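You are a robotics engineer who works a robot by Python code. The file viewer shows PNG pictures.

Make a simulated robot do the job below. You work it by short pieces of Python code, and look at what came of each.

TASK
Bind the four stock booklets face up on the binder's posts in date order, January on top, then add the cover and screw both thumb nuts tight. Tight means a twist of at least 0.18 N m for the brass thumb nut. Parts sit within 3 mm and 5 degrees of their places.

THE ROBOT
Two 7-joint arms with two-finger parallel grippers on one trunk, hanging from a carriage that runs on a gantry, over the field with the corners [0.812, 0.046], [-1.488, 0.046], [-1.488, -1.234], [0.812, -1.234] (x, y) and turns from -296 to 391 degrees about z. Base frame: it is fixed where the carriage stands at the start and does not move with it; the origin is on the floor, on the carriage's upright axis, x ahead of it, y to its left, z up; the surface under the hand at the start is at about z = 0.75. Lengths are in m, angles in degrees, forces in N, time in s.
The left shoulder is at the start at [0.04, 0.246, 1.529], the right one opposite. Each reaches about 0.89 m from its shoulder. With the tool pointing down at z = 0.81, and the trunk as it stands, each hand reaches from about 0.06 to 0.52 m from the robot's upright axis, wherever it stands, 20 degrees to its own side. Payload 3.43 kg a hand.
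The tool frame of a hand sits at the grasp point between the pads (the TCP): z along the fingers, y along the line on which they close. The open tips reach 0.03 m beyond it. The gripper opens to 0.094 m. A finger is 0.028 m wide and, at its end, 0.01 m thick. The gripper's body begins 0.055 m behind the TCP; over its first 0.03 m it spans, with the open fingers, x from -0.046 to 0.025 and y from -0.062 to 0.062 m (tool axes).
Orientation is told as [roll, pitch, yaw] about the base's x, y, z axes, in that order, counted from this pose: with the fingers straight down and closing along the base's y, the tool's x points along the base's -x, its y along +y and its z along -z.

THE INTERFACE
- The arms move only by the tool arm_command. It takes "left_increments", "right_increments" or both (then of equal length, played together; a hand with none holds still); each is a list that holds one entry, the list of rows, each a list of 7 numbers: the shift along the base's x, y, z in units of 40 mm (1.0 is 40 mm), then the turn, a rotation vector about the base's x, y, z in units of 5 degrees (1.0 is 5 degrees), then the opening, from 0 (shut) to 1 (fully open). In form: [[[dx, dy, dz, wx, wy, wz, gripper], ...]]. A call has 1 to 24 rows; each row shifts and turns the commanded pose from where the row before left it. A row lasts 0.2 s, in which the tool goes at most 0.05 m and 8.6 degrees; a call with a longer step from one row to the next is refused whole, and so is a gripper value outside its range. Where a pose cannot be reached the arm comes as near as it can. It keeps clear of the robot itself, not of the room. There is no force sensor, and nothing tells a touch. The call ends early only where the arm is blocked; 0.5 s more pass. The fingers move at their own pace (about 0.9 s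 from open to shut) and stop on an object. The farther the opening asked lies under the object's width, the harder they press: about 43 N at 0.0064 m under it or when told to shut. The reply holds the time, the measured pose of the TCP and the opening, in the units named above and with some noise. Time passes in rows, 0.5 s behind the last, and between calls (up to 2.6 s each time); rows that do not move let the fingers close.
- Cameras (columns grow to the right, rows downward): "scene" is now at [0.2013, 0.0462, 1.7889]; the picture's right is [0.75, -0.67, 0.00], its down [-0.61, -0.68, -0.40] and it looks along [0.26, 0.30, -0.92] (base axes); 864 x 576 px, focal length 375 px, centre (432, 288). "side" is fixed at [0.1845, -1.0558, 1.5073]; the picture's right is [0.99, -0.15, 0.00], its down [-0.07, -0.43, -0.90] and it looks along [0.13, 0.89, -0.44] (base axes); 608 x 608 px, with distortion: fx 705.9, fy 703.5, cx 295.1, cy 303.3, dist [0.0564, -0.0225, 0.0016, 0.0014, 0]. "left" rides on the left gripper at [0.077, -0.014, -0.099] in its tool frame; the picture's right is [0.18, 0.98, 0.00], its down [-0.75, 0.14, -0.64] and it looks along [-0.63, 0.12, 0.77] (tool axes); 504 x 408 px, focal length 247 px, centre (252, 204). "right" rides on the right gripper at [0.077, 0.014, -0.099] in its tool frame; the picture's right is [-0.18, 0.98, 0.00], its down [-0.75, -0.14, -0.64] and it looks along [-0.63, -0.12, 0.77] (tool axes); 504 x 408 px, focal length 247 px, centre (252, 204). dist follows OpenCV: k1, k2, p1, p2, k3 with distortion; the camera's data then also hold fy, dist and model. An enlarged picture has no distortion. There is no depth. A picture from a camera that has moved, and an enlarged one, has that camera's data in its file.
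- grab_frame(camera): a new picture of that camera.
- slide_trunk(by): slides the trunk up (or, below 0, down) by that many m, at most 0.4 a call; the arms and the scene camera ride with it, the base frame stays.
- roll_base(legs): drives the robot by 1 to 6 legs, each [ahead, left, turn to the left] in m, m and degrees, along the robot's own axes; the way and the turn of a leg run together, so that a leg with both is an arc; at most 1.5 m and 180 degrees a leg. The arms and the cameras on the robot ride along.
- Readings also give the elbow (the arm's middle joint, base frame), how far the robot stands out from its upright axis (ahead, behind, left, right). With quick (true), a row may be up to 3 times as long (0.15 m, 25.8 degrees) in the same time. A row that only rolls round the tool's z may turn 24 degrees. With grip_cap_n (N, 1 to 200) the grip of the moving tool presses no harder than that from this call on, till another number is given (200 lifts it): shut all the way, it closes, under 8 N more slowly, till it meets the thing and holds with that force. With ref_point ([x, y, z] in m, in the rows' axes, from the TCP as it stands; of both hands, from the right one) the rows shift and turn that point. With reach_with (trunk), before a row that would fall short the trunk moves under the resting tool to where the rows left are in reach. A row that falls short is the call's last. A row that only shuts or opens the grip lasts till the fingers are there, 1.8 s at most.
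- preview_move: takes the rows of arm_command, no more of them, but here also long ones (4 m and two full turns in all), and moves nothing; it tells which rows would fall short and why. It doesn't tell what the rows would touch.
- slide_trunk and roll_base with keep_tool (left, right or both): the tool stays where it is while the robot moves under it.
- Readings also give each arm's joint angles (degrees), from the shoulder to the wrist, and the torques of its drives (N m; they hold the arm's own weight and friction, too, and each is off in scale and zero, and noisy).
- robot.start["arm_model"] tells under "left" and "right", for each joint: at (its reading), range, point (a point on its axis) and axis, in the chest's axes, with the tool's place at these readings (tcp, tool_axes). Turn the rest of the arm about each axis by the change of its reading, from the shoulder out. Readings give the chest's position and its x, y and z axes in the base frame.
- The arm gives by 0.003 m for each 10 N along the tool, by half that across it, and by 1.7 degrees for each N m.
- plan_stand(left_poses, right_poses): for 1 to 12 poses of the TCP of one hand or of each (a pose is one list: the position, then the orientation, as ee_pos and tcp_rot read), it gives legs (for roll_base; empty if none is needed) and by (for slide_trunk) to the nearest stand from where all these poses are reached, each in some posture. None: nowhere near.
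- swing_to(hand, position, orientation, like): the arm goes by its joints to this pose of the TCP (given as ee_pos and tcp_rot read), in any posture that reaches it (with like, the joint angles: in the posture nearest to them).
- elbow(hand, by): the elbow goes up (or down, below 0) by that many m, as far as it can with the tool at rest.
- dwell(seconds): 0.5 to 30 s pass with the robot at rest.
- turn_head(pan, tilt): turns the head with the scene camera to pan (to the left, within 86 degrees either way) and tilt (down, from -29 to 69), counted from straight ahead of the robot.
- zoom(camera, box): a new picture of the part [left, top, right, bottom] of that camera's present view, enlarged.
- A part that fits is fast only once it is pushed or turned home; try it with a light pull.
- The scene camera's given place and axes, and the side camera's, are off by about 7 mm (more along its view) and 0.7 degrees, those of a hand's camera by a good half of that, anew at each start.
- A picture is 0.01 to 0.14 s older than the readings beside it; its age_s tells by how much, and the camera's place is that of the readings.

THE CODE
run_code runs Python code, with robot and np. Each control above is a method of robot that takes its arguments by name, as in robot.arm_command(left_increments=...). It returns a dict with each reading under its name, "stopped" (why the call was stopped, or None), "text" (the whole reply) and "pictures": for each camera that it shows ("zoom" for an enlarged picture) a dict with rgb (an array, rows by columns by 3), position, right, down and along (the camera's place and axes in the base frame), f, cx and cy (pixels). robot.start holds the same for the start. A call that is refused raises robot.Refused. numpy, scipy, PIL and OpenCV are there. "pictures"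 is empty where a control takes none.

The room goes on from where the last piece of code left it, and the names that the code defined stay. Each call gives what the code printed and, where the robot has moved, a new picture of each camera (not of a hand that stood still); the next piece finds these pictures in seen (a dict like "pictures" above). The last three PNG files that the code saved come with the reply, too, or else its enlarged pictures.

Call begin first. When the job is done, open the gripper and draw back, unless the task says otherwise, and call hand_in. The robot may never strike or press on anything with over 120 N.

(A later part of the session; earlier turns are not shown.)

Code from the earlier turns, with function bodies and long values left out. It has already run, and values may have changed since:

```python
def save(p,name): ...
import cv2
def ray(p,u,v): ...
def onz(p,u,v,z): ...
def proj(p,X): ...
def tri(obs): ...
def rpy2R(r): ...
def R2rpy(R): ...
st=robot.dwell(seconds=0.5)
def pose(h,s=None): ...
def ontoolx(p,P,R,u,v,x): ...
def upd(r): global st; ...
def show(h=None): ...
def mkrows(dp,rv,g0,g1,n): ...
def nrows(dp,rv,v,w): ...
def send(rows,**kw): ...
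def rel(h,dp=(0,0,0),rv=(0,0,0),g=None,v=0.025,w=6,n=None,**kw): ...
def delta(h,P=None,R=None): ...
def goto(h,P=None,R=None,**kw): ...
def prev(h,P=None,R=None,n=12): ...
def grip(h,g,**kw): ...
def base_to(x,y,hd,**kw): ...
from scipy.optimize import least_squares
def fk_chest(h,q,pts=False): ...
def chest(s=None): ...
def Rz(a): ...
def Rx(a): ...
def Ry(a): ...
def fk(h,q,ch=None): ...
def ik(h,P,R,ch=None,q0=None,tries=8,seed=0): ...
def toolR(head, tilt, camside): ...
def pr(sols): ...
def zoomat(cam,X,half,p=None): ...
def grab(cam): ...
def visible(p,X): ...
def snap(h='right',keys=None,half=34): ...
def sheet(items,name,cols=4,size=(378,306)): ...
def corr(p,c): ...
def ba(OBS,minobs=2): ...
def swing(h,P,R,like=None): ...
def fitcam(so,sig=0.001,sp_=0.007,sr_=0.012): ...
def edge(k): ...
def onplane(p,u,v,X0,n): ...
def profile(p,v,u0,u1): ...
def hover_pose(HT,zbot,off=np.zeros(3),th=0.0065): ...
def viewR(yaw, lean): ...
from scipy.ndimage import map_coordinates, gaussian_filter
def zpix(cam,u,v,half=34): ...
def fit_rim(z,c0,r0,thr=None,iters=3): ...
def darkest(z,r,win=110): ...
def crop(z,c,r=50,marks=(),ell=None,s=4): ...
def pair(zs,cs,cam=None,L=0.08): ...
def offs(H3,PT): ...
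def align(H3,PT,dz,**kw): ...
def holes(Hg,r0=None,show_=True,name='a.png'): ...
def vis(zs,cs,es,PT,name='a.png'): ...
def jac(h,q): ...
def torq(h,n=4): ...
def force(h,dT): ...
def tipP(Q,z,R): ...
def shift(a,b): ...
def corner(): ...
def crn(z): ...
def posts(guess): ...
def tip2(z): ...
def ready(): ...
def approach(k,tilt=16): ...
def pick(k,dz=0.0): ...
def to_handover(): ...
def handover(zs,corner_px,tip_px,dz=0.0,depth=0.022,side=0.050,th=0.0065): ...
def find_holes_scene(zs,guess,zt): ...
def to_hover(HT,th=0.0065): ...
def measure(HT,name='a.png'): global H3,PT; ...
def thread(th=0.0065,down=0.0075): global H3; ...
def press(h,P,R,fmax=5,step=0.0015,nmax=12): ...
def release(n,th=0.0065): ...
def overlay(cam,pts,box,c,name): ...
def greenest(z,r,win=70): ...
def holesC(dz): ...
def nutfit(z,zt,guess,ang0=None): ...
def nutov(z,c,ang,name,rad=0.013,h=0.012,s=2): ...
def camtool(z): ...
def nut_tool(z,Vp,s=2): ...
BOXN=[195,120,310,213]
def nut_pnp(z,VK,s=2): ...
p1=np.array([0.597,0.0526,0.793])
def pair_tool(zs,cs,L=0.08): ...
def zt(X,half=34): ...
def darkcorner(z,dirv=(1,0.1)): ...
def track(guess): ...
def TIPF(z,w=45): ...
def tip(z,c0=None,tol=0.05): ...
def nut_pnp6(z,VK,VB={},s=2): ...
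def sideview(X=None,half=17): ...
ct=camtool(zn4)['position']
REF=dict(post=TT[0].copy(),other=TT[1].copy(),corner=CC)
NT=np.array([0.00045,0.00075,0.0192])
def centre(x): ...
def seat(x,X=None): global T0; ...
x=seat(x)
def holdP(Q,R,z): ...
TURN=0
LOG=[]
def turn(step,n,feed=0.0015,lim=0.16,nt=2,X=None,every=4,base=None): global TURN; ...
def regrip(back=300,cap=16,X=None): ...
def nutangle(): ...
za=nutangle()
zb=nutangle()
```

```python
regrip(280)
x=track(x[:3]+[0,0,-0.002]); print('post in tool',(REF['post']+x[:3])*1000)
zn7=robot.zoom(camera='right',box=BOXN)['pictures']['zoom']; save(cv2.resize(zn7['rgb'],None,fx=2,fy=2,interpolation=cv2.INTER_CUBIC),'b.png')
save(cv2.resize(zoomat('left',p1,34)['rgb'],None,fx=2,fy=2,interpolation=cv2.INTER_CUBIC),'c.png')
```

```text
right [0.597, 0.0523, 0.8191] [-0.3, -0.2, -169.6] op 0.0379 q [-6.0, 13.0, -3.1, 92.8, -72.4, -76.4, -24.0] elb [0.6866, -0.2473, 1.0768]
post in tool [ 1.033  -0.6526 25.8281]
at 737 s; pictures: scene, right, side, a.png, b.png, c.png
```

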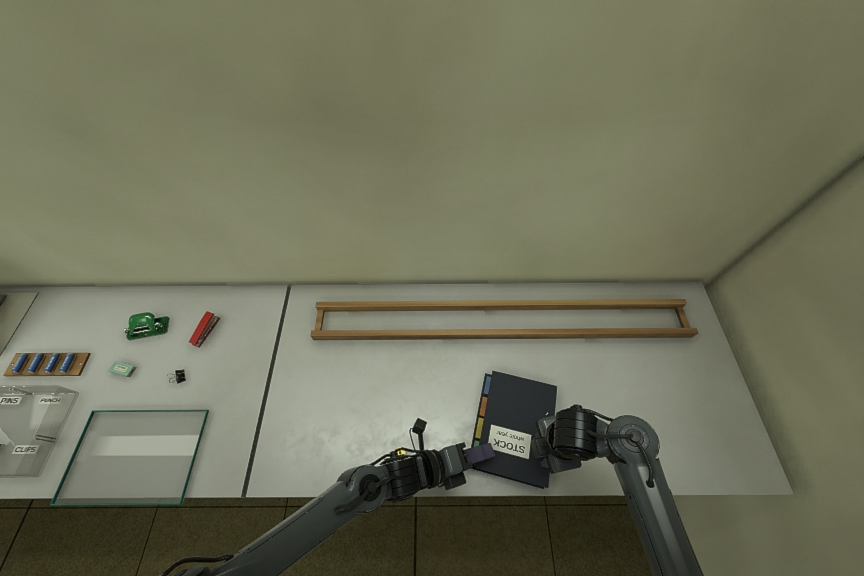

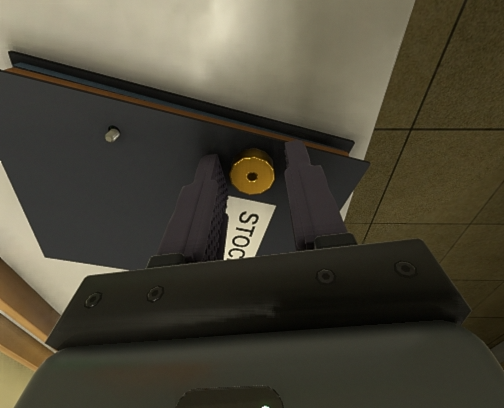

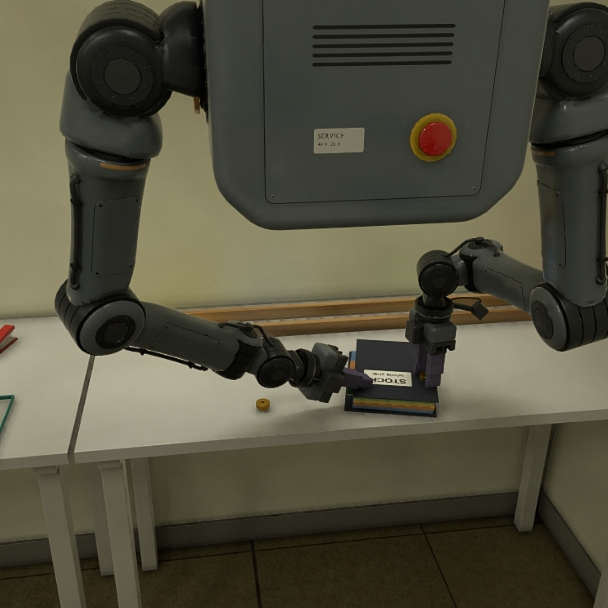

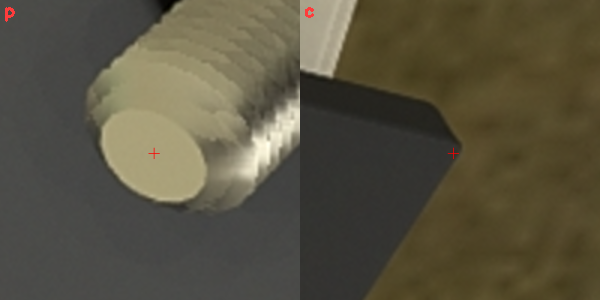

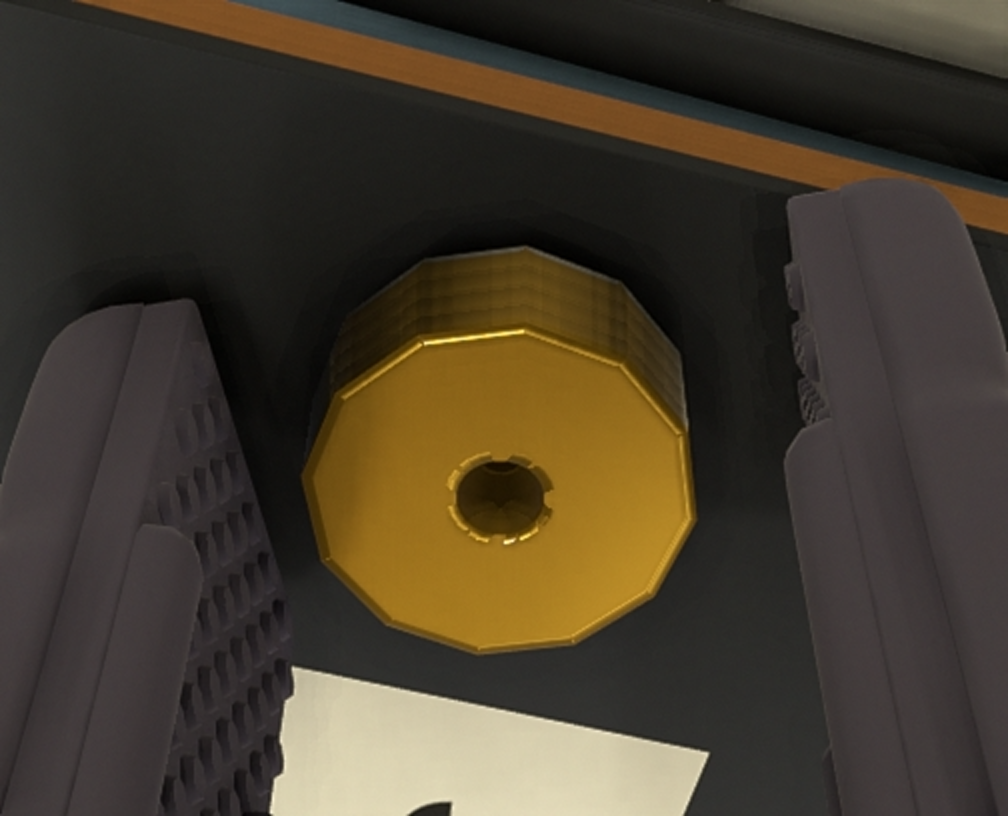

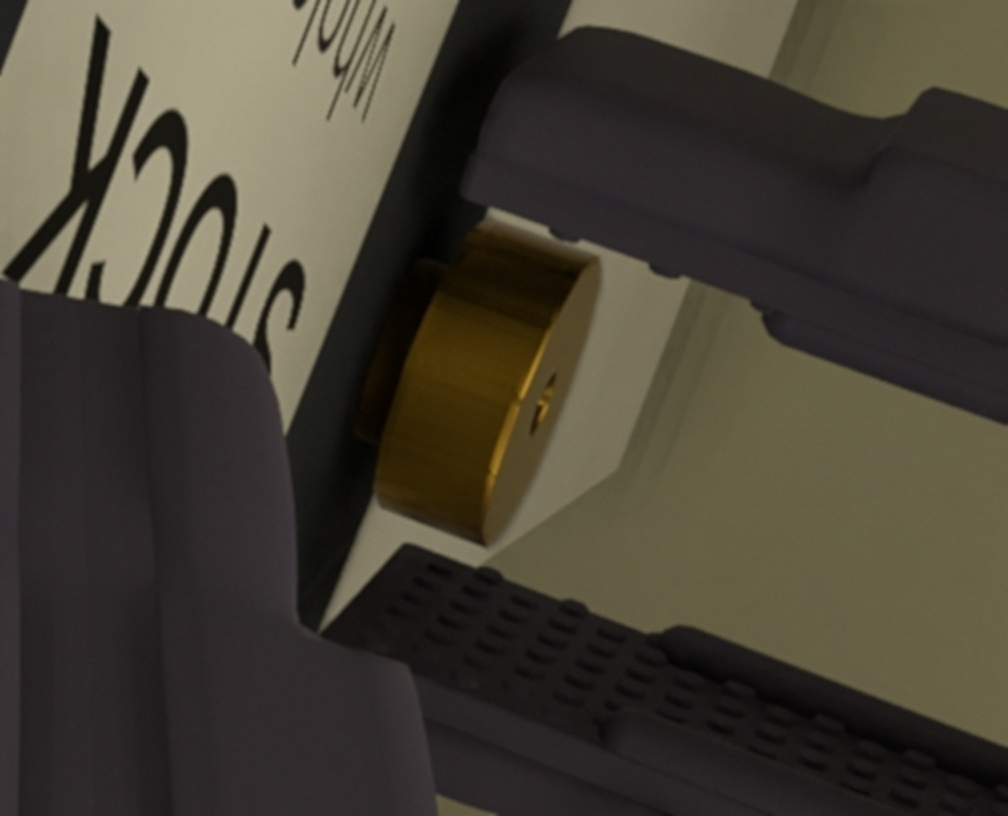

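```python
xx=nut_pnp6(zn7,{0:(525,325),1:(624,358),2:(687,430),3:(697,519),4:(654,596),5:(573,645),6:(479,654),7:(387,624),8:(323,559),9:(303,476),10:(338,394),11:(421,339)},{0:(526,246),1:(620,279),11:(424,259),2:(681,352)})
top=ct+(xx[:3]-ct)*0.9882; print('nut top',top*1000,'above tip',((REF['post']+x[:3])[2]-top[2])*1000,'(seated about 5.4)')
P,R=pose('right')
rel('right',R@[top[0]-0.00045,top[1]-0.00075,0],[0,0,-10],n=3)
grip('right',0.029/0.094); grip('right',0.0,grip_cap_n=16); rel('right',n=3); show('right'); T0=torq('right',3)
zb=nutangle()
turn(10,26,feed=0.0008,lim=0.13,every=8)
sheet([('shut',zb),('end',nutangle())],'b.png',cols=2,size=(504,408))
```

```text
nut [-0.1606 -0.8114 21.705 ] ang,tx,ty [17.7494  0.223   0.2828] h 10.323672246823854 rms 0.6056225068321223
nut top [ 0.7449 -0.6134 20.2933] above tip 5.534863934419116 (seated about 5.4)
right [0.5967, 0.0548, 0.8192] [0.0, -0.2, -179.8] op 0.0235 q [-6.7, 10.5, -0.4, 92.9, -70.0, -78.6, -19.0] elb [0.6684, -0.2506, 1.0725]
1190 [0.5967, 0.055, 0.8191] [0.0, -0.3, 170.3] op 0.0235 q5,q7 -66.5 -14.4 T5,T7 0.42 0.01 f [ 0.5 -1.5  0.2]
1200 [0.5968, 0.0552, 0.8191] [0.1, -0.2, 160.1] op 0.0235 q5,q7 -62.1 -9.7 T5,T7 0.46 -0.02 f [ 0.3 -2.4  0.5]
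1210 [0.5971, 0.0545, 0.8188] [0.0, -0.2, 150.5] op 0.0235 q5,q7 -57.8 -5.2 T5,T7 0.41 0.0 f [ 1.9 -0.1 -3.5]
1220 [0.5972, 0.0548, 0.8188] [0.1, -0.2, 140.2] op 0.0235 q5,q7 -52.9 -0.3 T5,T7 0.42 -0.015 f [ 1.6 -1.2 -3. ]
1230 [0.5973, 0.0549, 0.8189] [-0.1, -0.3, 130.2] op 0.0235 q5,q7 -47.7 4.9 T5,T7 0.27 0.1 f [ 2.4  1.5 -1.1]
1240 [0.5974, 0.0549, 0.8188] [-0.1, -0.3, 120.1] op 0.0235 q5,q7 -42.7 10.1 T5,T7 0.24 0.065 f [ 2.7  1.4 -0.4]
1250 [0.5975, 0.055, 0.8188] [-0.1, -0.3, 110.4] op 0.0235 q5,q7 -37.8 15.2 T5,T7 0.24 0.025 f [ 3.1  2.3 -1.1]
1260 [0.5985, 0.0545, 0.8192] [-0.2, -0.3, 100.3] op 0.0235 q5,q7 -32.7 20.6 T5,T7 0.19 0.05 f [ 4.2  2.  -3.7]
1270 [0.5985, 0.0545, 0.8192] [-0.1, -0.3, 90.3] op 0.0235 q5,q7 -27.5 26.2 T5,T7 -0.06 0.07 f [ 6.2  2.4 -5. ]
1280 [0.5986, 0.0545, 0.8192] [-0.3, -0.3, 80.3] op 0.0235 q5,q7 -22.5 31.7 T5,T7 0.15 -0.045 f [ 4.4  1.5 -3.6]
1290 [0.5987, 0.0544, 0.8192] [-0.2, -0.3, 70.2] op 0.0235 q5,q7 -17.3 37.5 T5,T7 -0.1 0.015 f [ 5.4  1.6 -3.3]
1300 [0.5986, 0.0544, 0.8192] [-0.3, -0.4, 60.6] op 0.0235 q5,q7 -12.4 43.0 T5,T7 -0.11 -0.015 f [ 6.1  1.6 -3. ]
1310 [0.5986, 0.0543, 0.8197] [-0.1, -0.2, 50.4] op 0.0235 q5,q7 -7.4 48.4 T5,T7 -0.13 0.065 f [ 7.5  2.1 -4.6]
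1320 [0.5987, 0.0541, 0.8193] [-0.2, -0.1, 40.2] op 0.0235 q5,q7 -2.3 54.3 T5,T7 0.14 0.095 f [ 5.3  1.  -2.8]
1330 [0.5987, 0.054, 0.8193] [-0.2, -0.3, 30.5] op 0.0235 q5,q7 2.8 60.0 T5,T7 -0.09 0.05 f [ 6.8  0.4 -1.9]
1340 [0.5978, 0.0543, 0.8196] [-0.2, -0.4, 20.4] op 0.0235 q5,q7 8.0 65.8 T5,T7 0.08 0.075 f [ 4.9  0.2 -1.5]
1350 [0.5978, 0.0542, 0.8197] [-0.2, -0.4, 10.2] op 0.0235 q5,q7 13.0 71.5 T5,T7 -0.06 0.025 f [ 7.4 -0.1 -1. ]
1360 [0.5979, 0.0542, 0.8197] [-0.3, -0.2, 0.5] op 0.0235 q5,q7 17.7 76.7 T5,T7 -0.1 0.08 f [ 6.9 -3.1  1.8]
1370 [0.5979, 0.0542, 0.8196] [-0.4, -0.4, -9.4] op 0.0235 q5,q7 22.8 82.3 T5,T7 0.11 0.145 f [ 4.7 -4.   2.9]
at 767 s; pictures: scene, right, side, a.png, b.png
```

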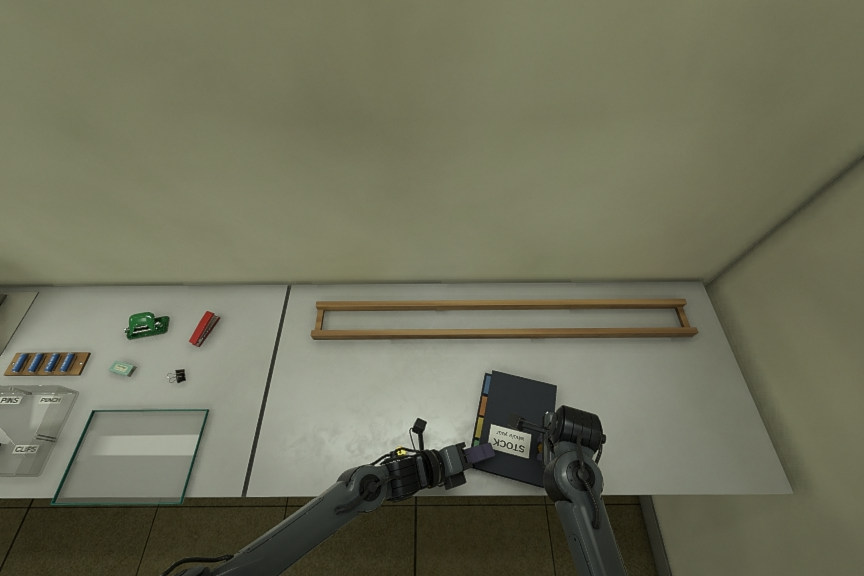

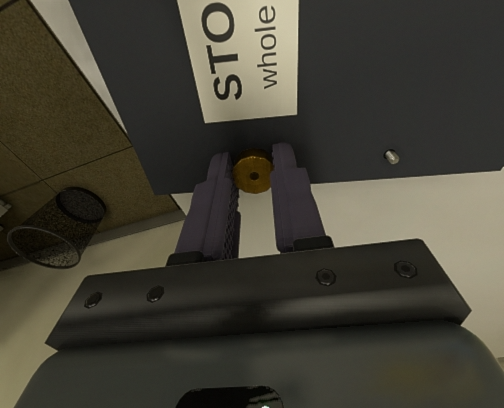

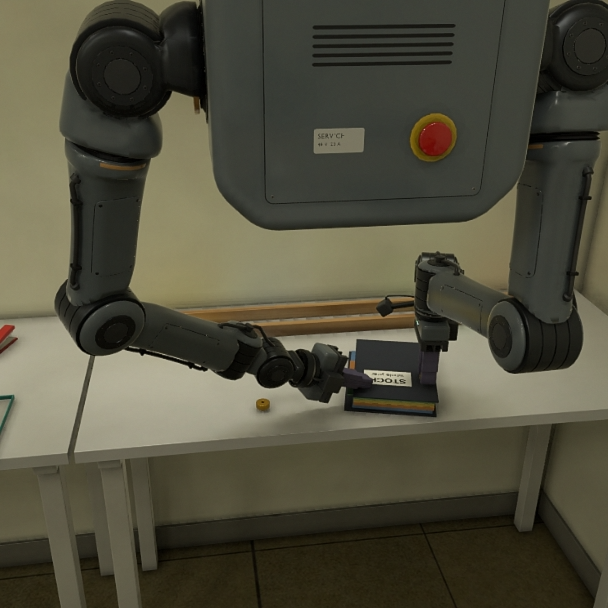

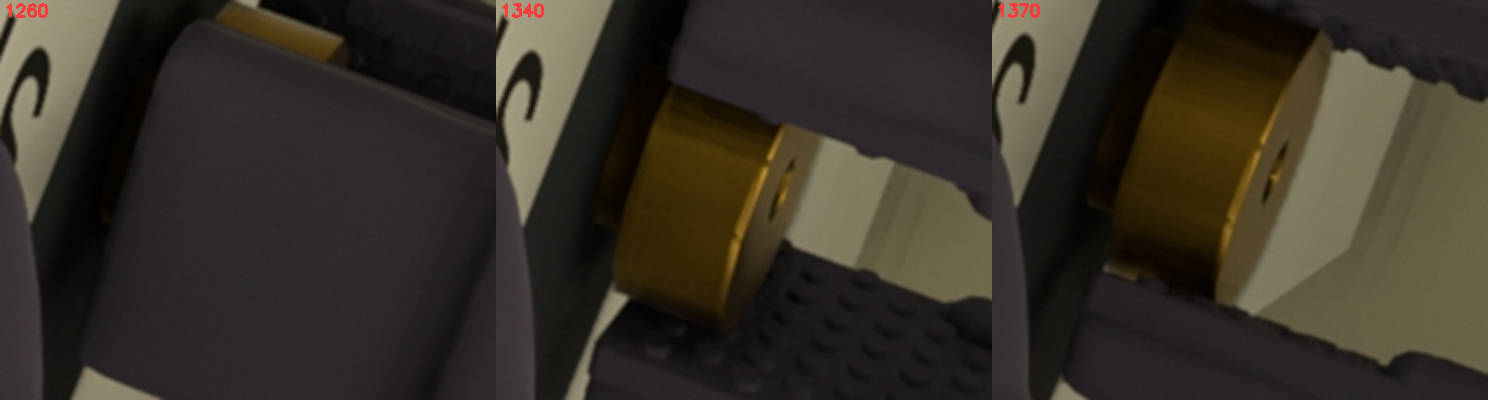

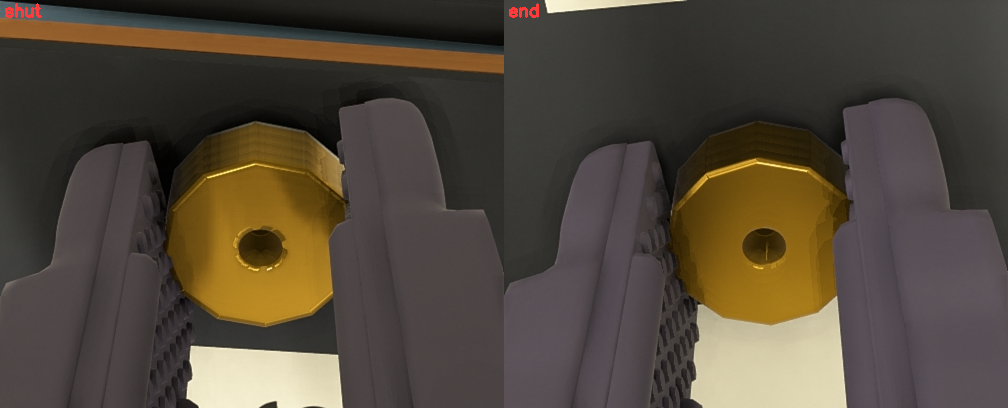

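```python
B7=np.mean([t for a,t in LOG if a<=1180]); print('zero',B7,'sd',np.std([t for a,t in LOG if a<=1180]))
def tighten(target=0.26,step=8,nmax=14,nt=10):
    global TURN
    for i in range(nmax):
        t=torq('right',nt)[6]-B7; print(TURN,'twist',round(t,3),'op',st['right_opening'],st['right_tcp_rot'],'q7',st['right_joint angles'][6])
        if t>=target or st['right_joint angles'][6]>155: break
        s=step if t<target-0.07 else step/2
        r=rel('right',[0,0,0],[0,0,-s],n=2); TURN+=s
        if r['stopped']: break
c0=robot.zoom(camera='scene',box=[440,360,590,460])['pictures']['zoom']
tighten()
sheet([('shut',zb),('end',nutangle())],'b.png',cols=2,size=(504,408))
c1=robot.zoom(camera='scene',box=[440,360,590,460])['pictures']['zoom']; sheet([('before',c0),('after',c1)],'a.png',cols=2,size=(648,432))
```

```text
zero -0.00808641975308642 sd 0.03363353614844117
1370 twist 0.055 op 0.0235 [-0.4, -0.4, -9.5] q7 82.4
1378 twist 0.038 op 0.0235 [-0.4, -0.4, -17.7] q7 86.9
1386 twist 0.009 op 0.0235 [-0.2, -0.6, -25.5] q7 91.2
1394 twist 0.031 op 0.0235 [-0.3, -0.6, -33.7] q7 95.8
1402 twist 0.069 op 0.0235 [-0.3, -0.5, -41.4] q7 99.7
1410 twist 0.033 op 0.0235 [-0.1, -0.4, -49.7] q7 103.8
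1418 twist 0.047 op 0.0235 [0.1, -0.4, -57.6] q7 107.9
1426 twist 0.111 op 0.0235 [-0.3, -0.4, -65.5] q7 114.9
1434 twist 0.027 op 0.0235 [-0.2, -0.4, -73.7] q7 119.0
1442 twist 0.042 op 0.0235 [-0.1, -0.5, -81.4] q7 122.7
1450 twist 0.066 op 0.0235 [-0.1, -0.5, -89.7] q7 126.4
1458 twist 0.046 op 0.0239 [-0.1, -0.3, -97.6] q7 129.7
1466 twist 0.065 op 0.0241 [0.0, -0.3, -105.6] q7 133.0
1474 twist 0.046 op 0.0244 [0.0, -0.3, -113.7] q7 138.3
at 842 s; pictures: scene, right, side, b.png, a.png
```

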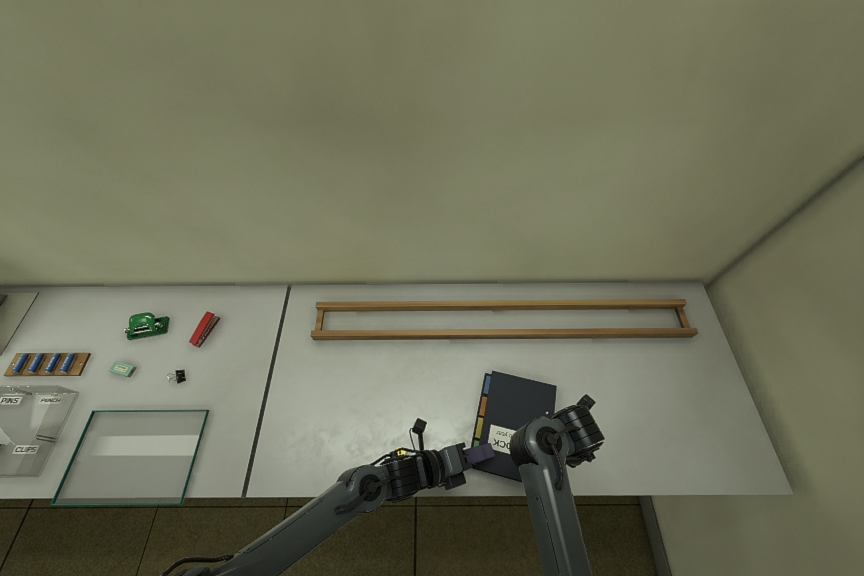

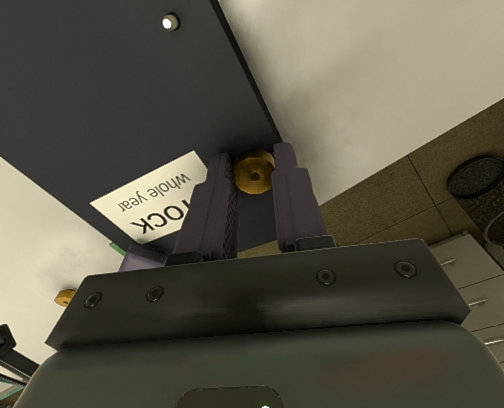

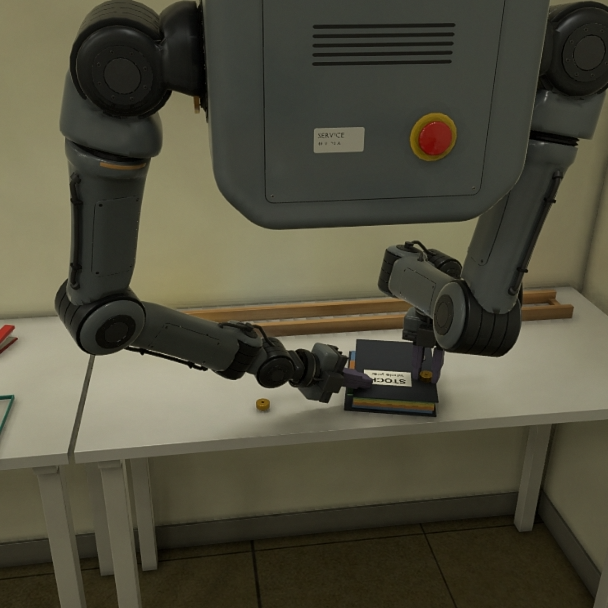

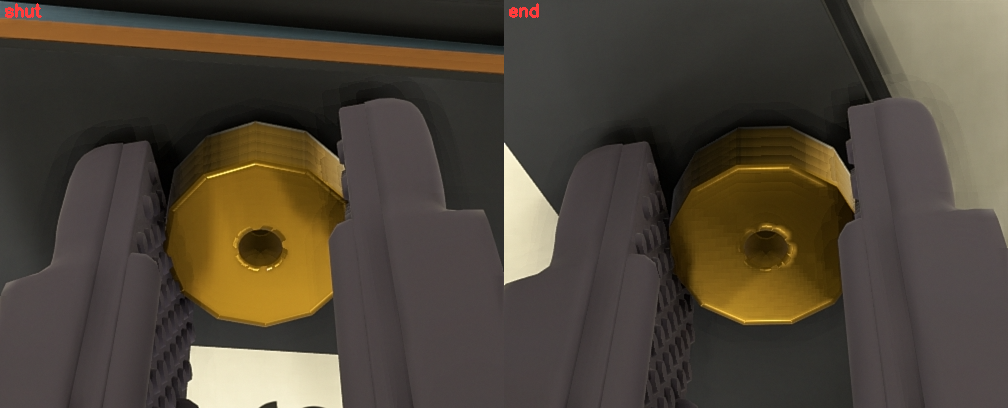

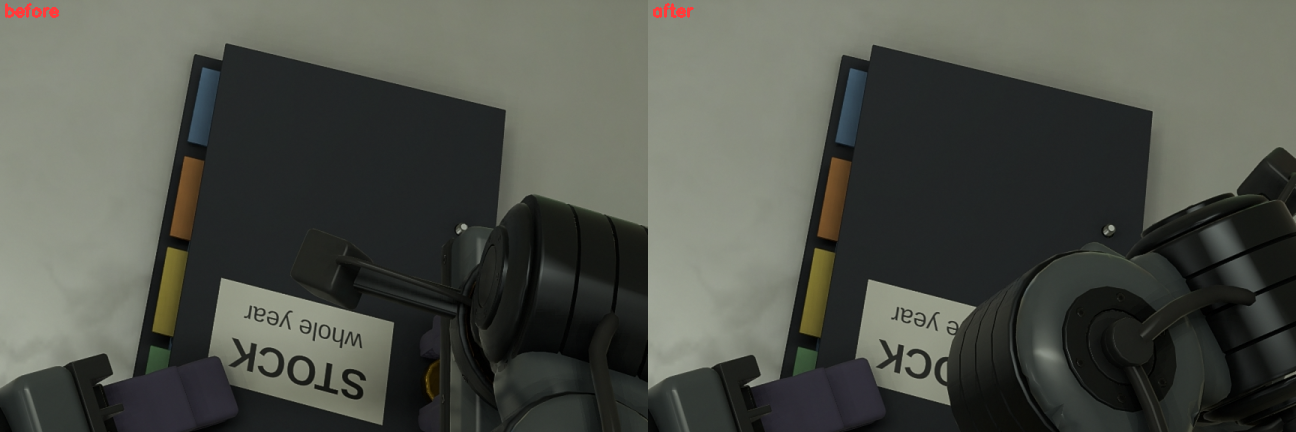

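```python
def nutphase(z=None):
    """angle of the 12-gon's vertices in the tool frame (mod 30), from the outline of the brass region's lower half"""
    z=z or nutangle(); im=gaussian_filter(z['rgb'].astype(float),(0.7,0.7,0)); qt=camtool(z)
    m=((im[...,0]-im[...,2])/(im[...,0]+3)>0.55)&(im[...,0]>25)
    m=cv2.morphologyEx(m.astype(np.uint8),cv2.MORPH_CLOSE,np.ones((5,5))); cs,_=cv2.findContours(m,cv2.RETR_EXTERNAL,cv2.CHAIN_APPROX_NONE)
    c=max(cs,key=cv2.contourArea)[:,0,:].astype(float); ymax=c[:,1].max(); xc=c[c[:,1]>ymax-12,0].mean()
    sel=c[(c[:,1]>ymax-45)&(np.abs(c[:,0]-xc)<62)]
    pts=np.array([ray(qt,u+.5,v+.5)[1] for u,v in sel]); pts=qt['position']+pts*((0.0195-qt['position'][2])/pts[:,2:3])
    best=None
    for a0 in np.arange(0,30,5.):
        def f(x):
            d=pts[:,:2]-x[:2]; an=(np.degrees(np.arctan2(d[:,1],d[:,0]))-x[2])%30-15
            return (np.linalg.norm(d,axis=1)*np.cos(np.radians(an))-0.0124)*1000
        o=least_squares(f,[0.0005,0.0007,a0],x_scale=[.001,.001,5])
        if best is None or o.cost<best.cost: best=o
    return round(best.x[2]%30,1)
print('phase flat',nutphase(zb),'now',nutphase())
regrip(180); ph=nutphase(); print('phase',ph)
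```

```text
phase flat 7.5 now 23.5
right [0.5965, 0.0561, 0.8179] [-0.3, -0.3, 58.5] op 0.0382 q [-14.9, 1.6, -1.2, 99.5, -9.0, -84.4, 42.1] elb [0.6167, -0.3016, 1.0744]
phase 24.3
at 848 s; pictures: scene, right, side, 1461_zoom.png, 1464_zoom.png
```

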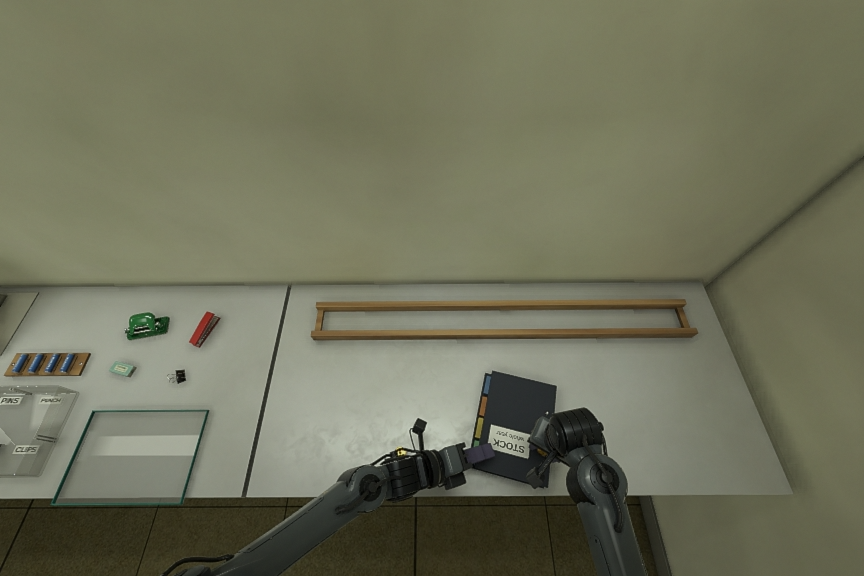

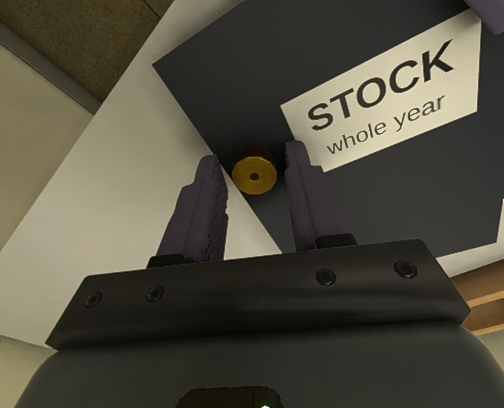

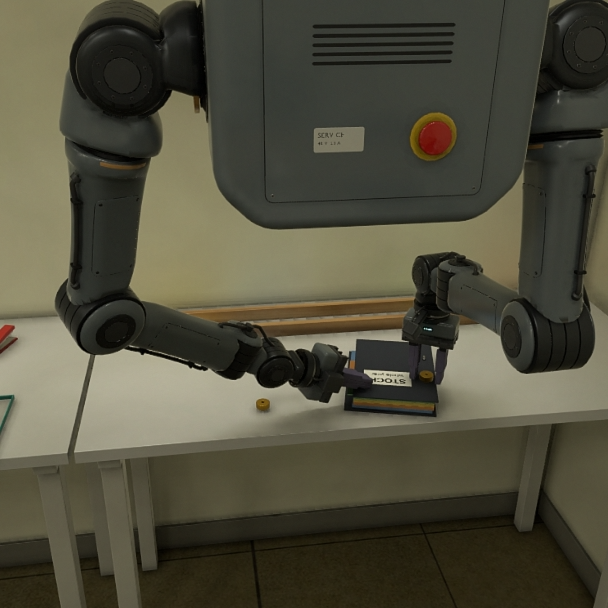

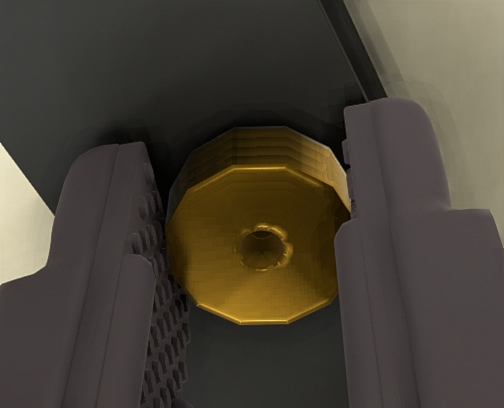

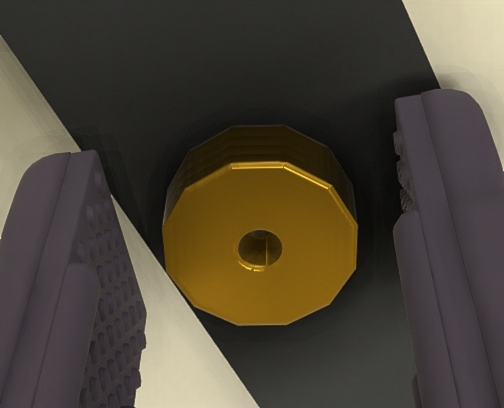

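```python
rel('right',[0,0,0.0005],[0,0,13.2],n=2); print('phase',nutphase())
grip('right',0.029/0.094); grip('right',0.0,grip_cap_n=22); rel('right',n=3); show('right'); print('phase',nutphase())
def probe(step=5,n=5,lim=0.3):
    global TURN
    for i in range(n):
        r=rel('right',[0,0,0],[0,0,-step],n=1); TURN+=step
        a=[st['right_joint torques'][6]-B7]; t0=st['time_s']; yaw=st['right_tcp_rot'][2]
        for k in range(2): upd(robot.dwell(seconds=0.5)); a.append(st['right_joint torques'][6]-B7)
        print(TURN,'T',np.round(a,2),'dt',round(st['time_s']-t0,1),'yaw',yaw,st['right_tcp_rot'][2],'op',st['right_opening'],'phase',nutphase())
        if a[0]>lim: break
probe()
save(nutangle(),'a.png')
```

```text
phase 7.4
right [0.5971, 0.0547, 0.8203] [-0.3, -0.1, 71.7] op 0.0232 q [-14.7, 1.9, -0.2, 99.4, -15.3, -84.5, 34.2] elb [0.6175, -0.2983, 1.0777]
phase 7.5
1487 T [0.19 0.2  0.16] dt 1.0 yaw 67.4 66.6 op 0.0232 phase 7.1
1492 T [0.2  0.14 0.09] dt 1.0 yaw 62.2 61.5 op 0.0232 phase 7.0
1497 T [0.34 0.22 0.37] dt 1.0 yaw 57.1 57.1 op 0.0236 phase 5.6
at 857 s; pictures: scene, right, side, a.png
```

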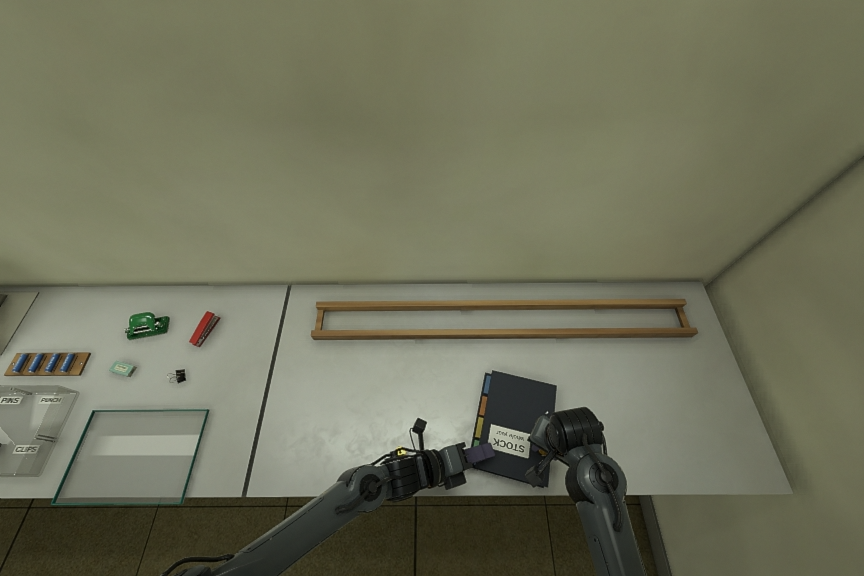

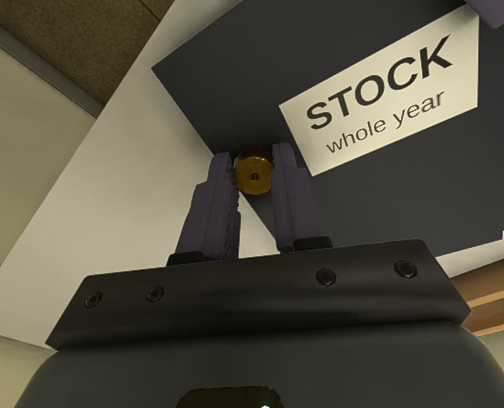

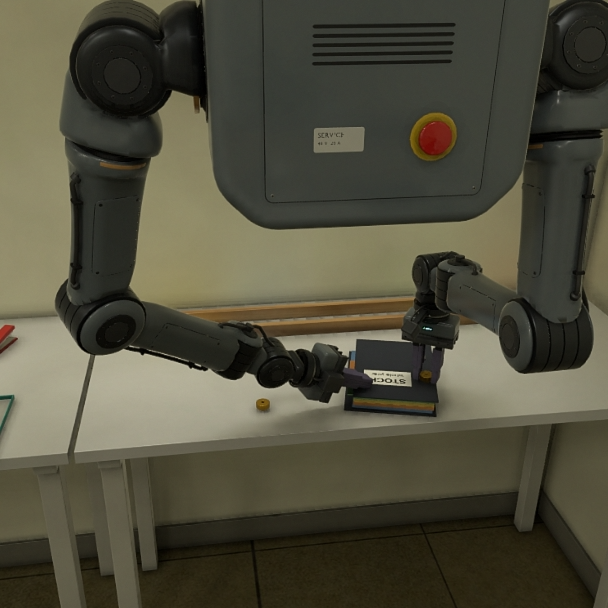

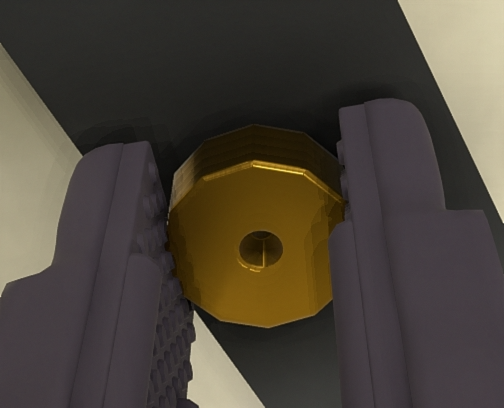

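```python
a=[upd(robot.dwell(seconds=0.5))['right_joint torques'][6]-B7 for i in range(6)]; print(np.round(a,2),np.mean(a),nutphase())
probe(step=2,n=2,lim=0.4)
a=[upd(robot.dwell(seconds=0.5))['right_joint torques'][6]-B7 for i in range(6)]; print(np.round(a,2),np.mean(a),nutphase())
save(robot.zoom(camera='scene',box=[440,360,590,460])['pictures']['zoom'],'a.png')
```

```text
[0.22 0.32 0.19 0.19 0.33 0.2 ] 0.2397530864197531 5.3
1499 T [0.36 0.23 0.36] dt 1.0 yaw 55.2 55.2 op 0.0237 phase 3.3
1501 T [0.25 0.28 0.16] dt 1.0 yaw 53.1 53.0 op 0.0239 phase 2.2
[0.12 0.18 0.4  0.18 0.25 0.18] 0.21641975308641978 1.7
at 866 s; pictures: scene, right, side, a.png
```

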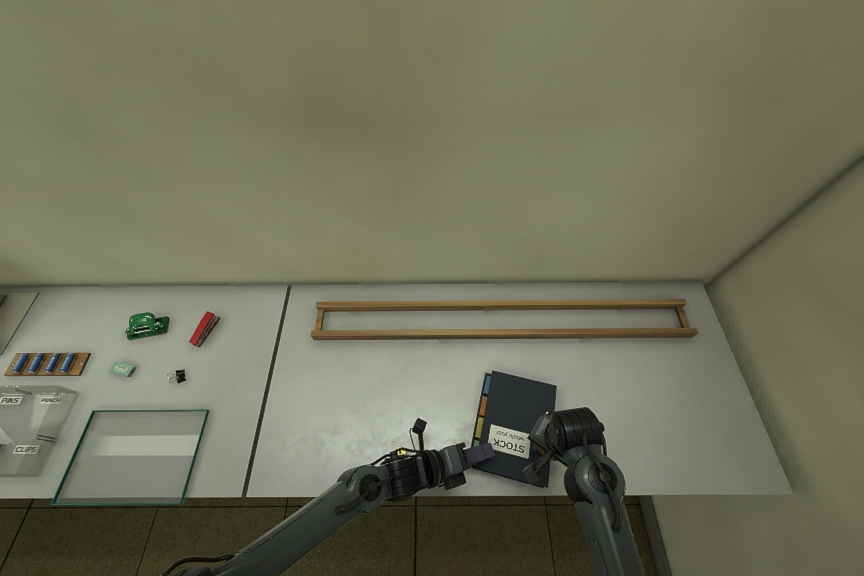

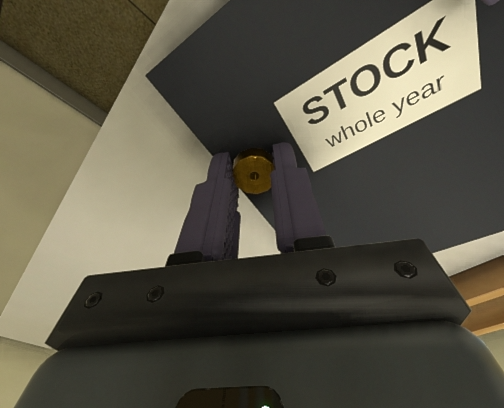

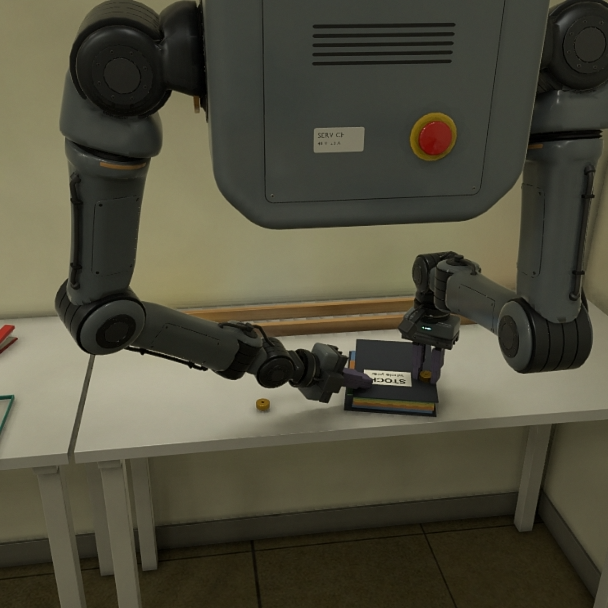

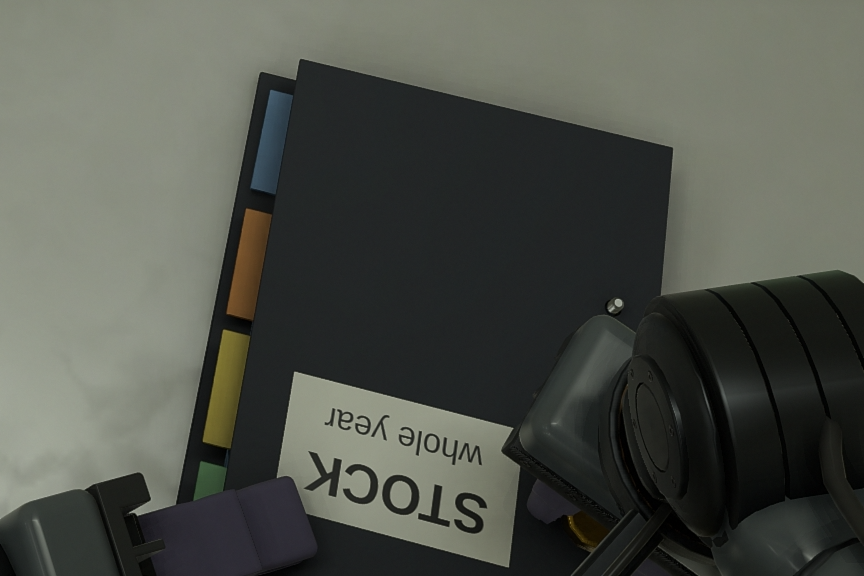

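```python
grip('right',0.042/0.094); rel('right',[0,0,0.06],v=0.015)
rel('left',[0,0,0.012],v=0.004); rel('left',[-0.03,-0.01,0.07],v=0.02)
goto('left',[0.12,0.0,0.95],toolR(80,15,1)); show('left')
goto('right',[0.50,0.06,0.89],rpy2R([0,0,150]),w=8)
goto('right',[0.283,0.0535,0.88],rpy2R([0,0,180]),w=8); goto('right',[0.283,0.0535,0.815],rpy2R([0,0,180]),v=0.015); show('right')
zn=zoomat('right',[0.283,0.0535,0.7627],40); save(cv2.resize(zn['rgb'],None,fx=2,fy=2,interpolation=cv2.INTER_CUBIC),'a.png')
```

```text
left [0.1204, -0.0011, 0.9521] [75.2, 0.2, -10.1] op 0.0 q [-42.7, 41.4, -33.0, 116.9, 39.0, 6.8, -69.5] elb [-0.0953, -0.4049, 1.1975]
right [0.2827, 0.053, 0.817] [-0.1, 0.0, -179.8] op 0.042 q [13.6, -4.9, -47.1, 69.8, -42.0, -80.1, -1.7] elb [0.5553, -0.1462, 1.0853]
at 881 s; pictures: scene, right, left, side, a.png
```

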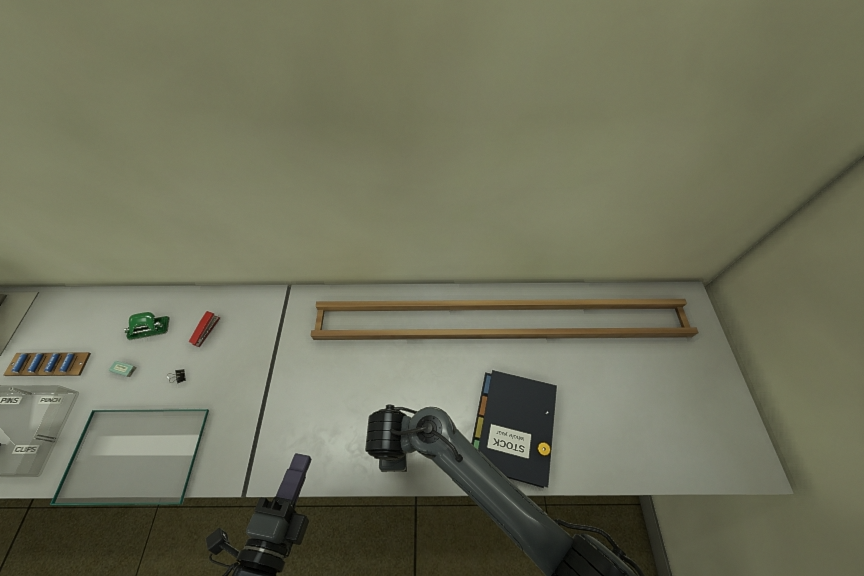

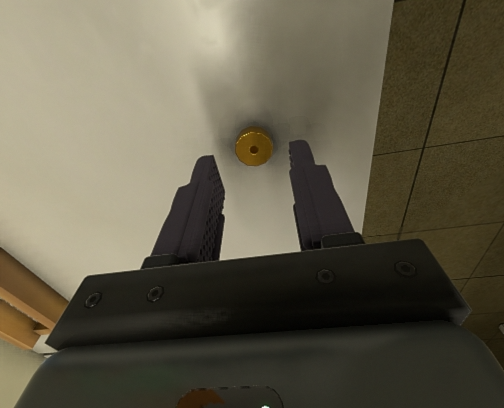

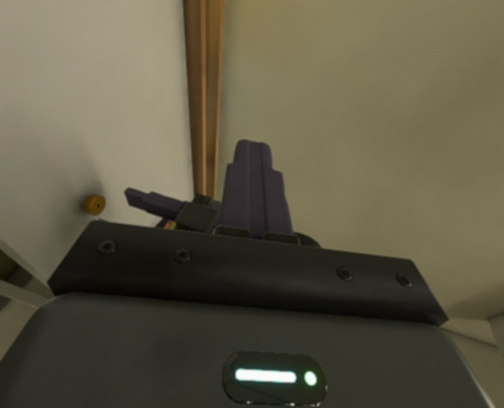

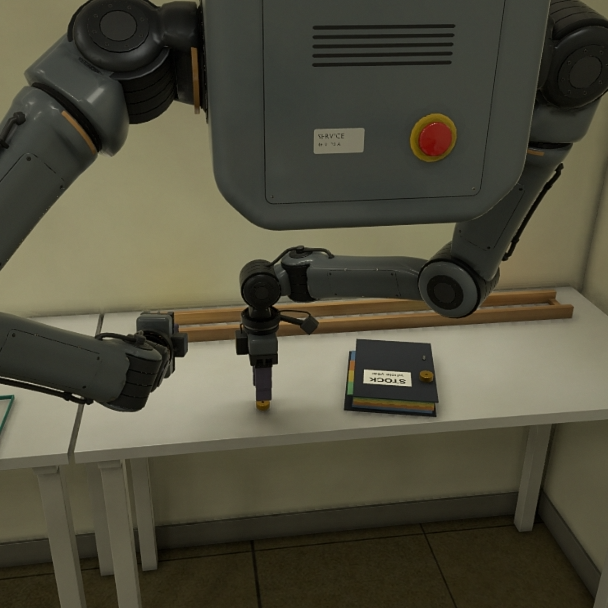

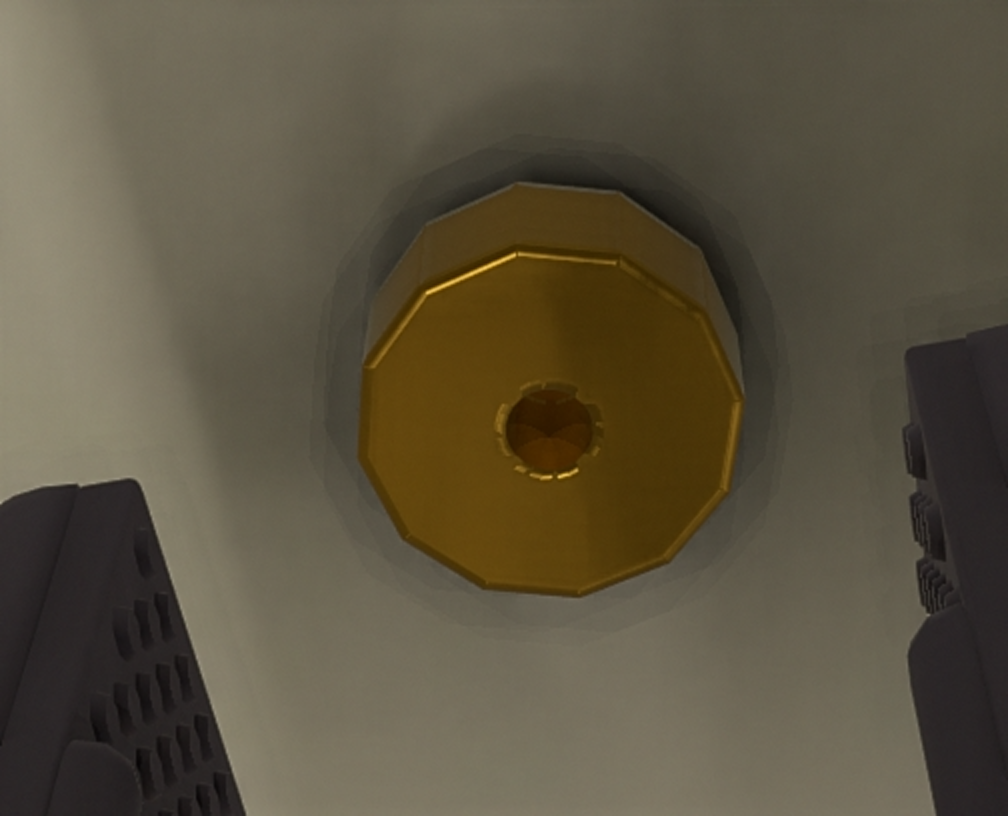

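```python
VK=dict(enumerate([(517,245),(622,256),(705,312),(745,398),(729,490),(668,563),(579,597),(483,588),(402,539),(358,459),(363,367),(423,288)]))
qt=camtool(zn)
def f(x): return np.concatenate([proj(qt,x[:3]+0.012847*np.array([np.cos(x[3]+np.radians(30*k)),np.sin(x[3]+np.radians(30*k)),0]))-np.array(uv)/2 for k,uv in VK.items()])
o=least_squares(f,[0,0,0.05,0]); print(o.x[:3]*1000,np.degrees(o.x[3]),np.sqrt(np.mean(o.fun**2)))
P,R=pose('right'); print('world',P+R@o.x[:3])
da=7.5-np.degrees(o.x[3]); print('turn ccw',da)
rel('right',R@(o.x[:3]-NT-[0,0,0.01]),[0,0,da],v=0.008); rel('right',[0,0,-0.010],v=0.004); show('right')
zn=nutangle(); print(nutphase(zn)); save(cv2.resize(zn['rgb'],None,fx=2,fy=2,interpolation=cv2.INTER_CUBIC),'a.png')
```

```text
[ 0.7052  0.0355 52.83  ] 1.183382369154111 0.6004065475686443
world [0.2834 0.0531 0.7642]
turn ccw 6.316617630845889
right [0.2838, 0.0553, 0.7819] [-0.1, 0.1, -173.8] op 0.042 q [17.6, -4.3, -53.2, 61.7, -39.3, -71.9, -5.9] elb [0.5581, -0.1266, 1.0917]
7.1
at 883 s; pictures: scene, right, side, a.png
```

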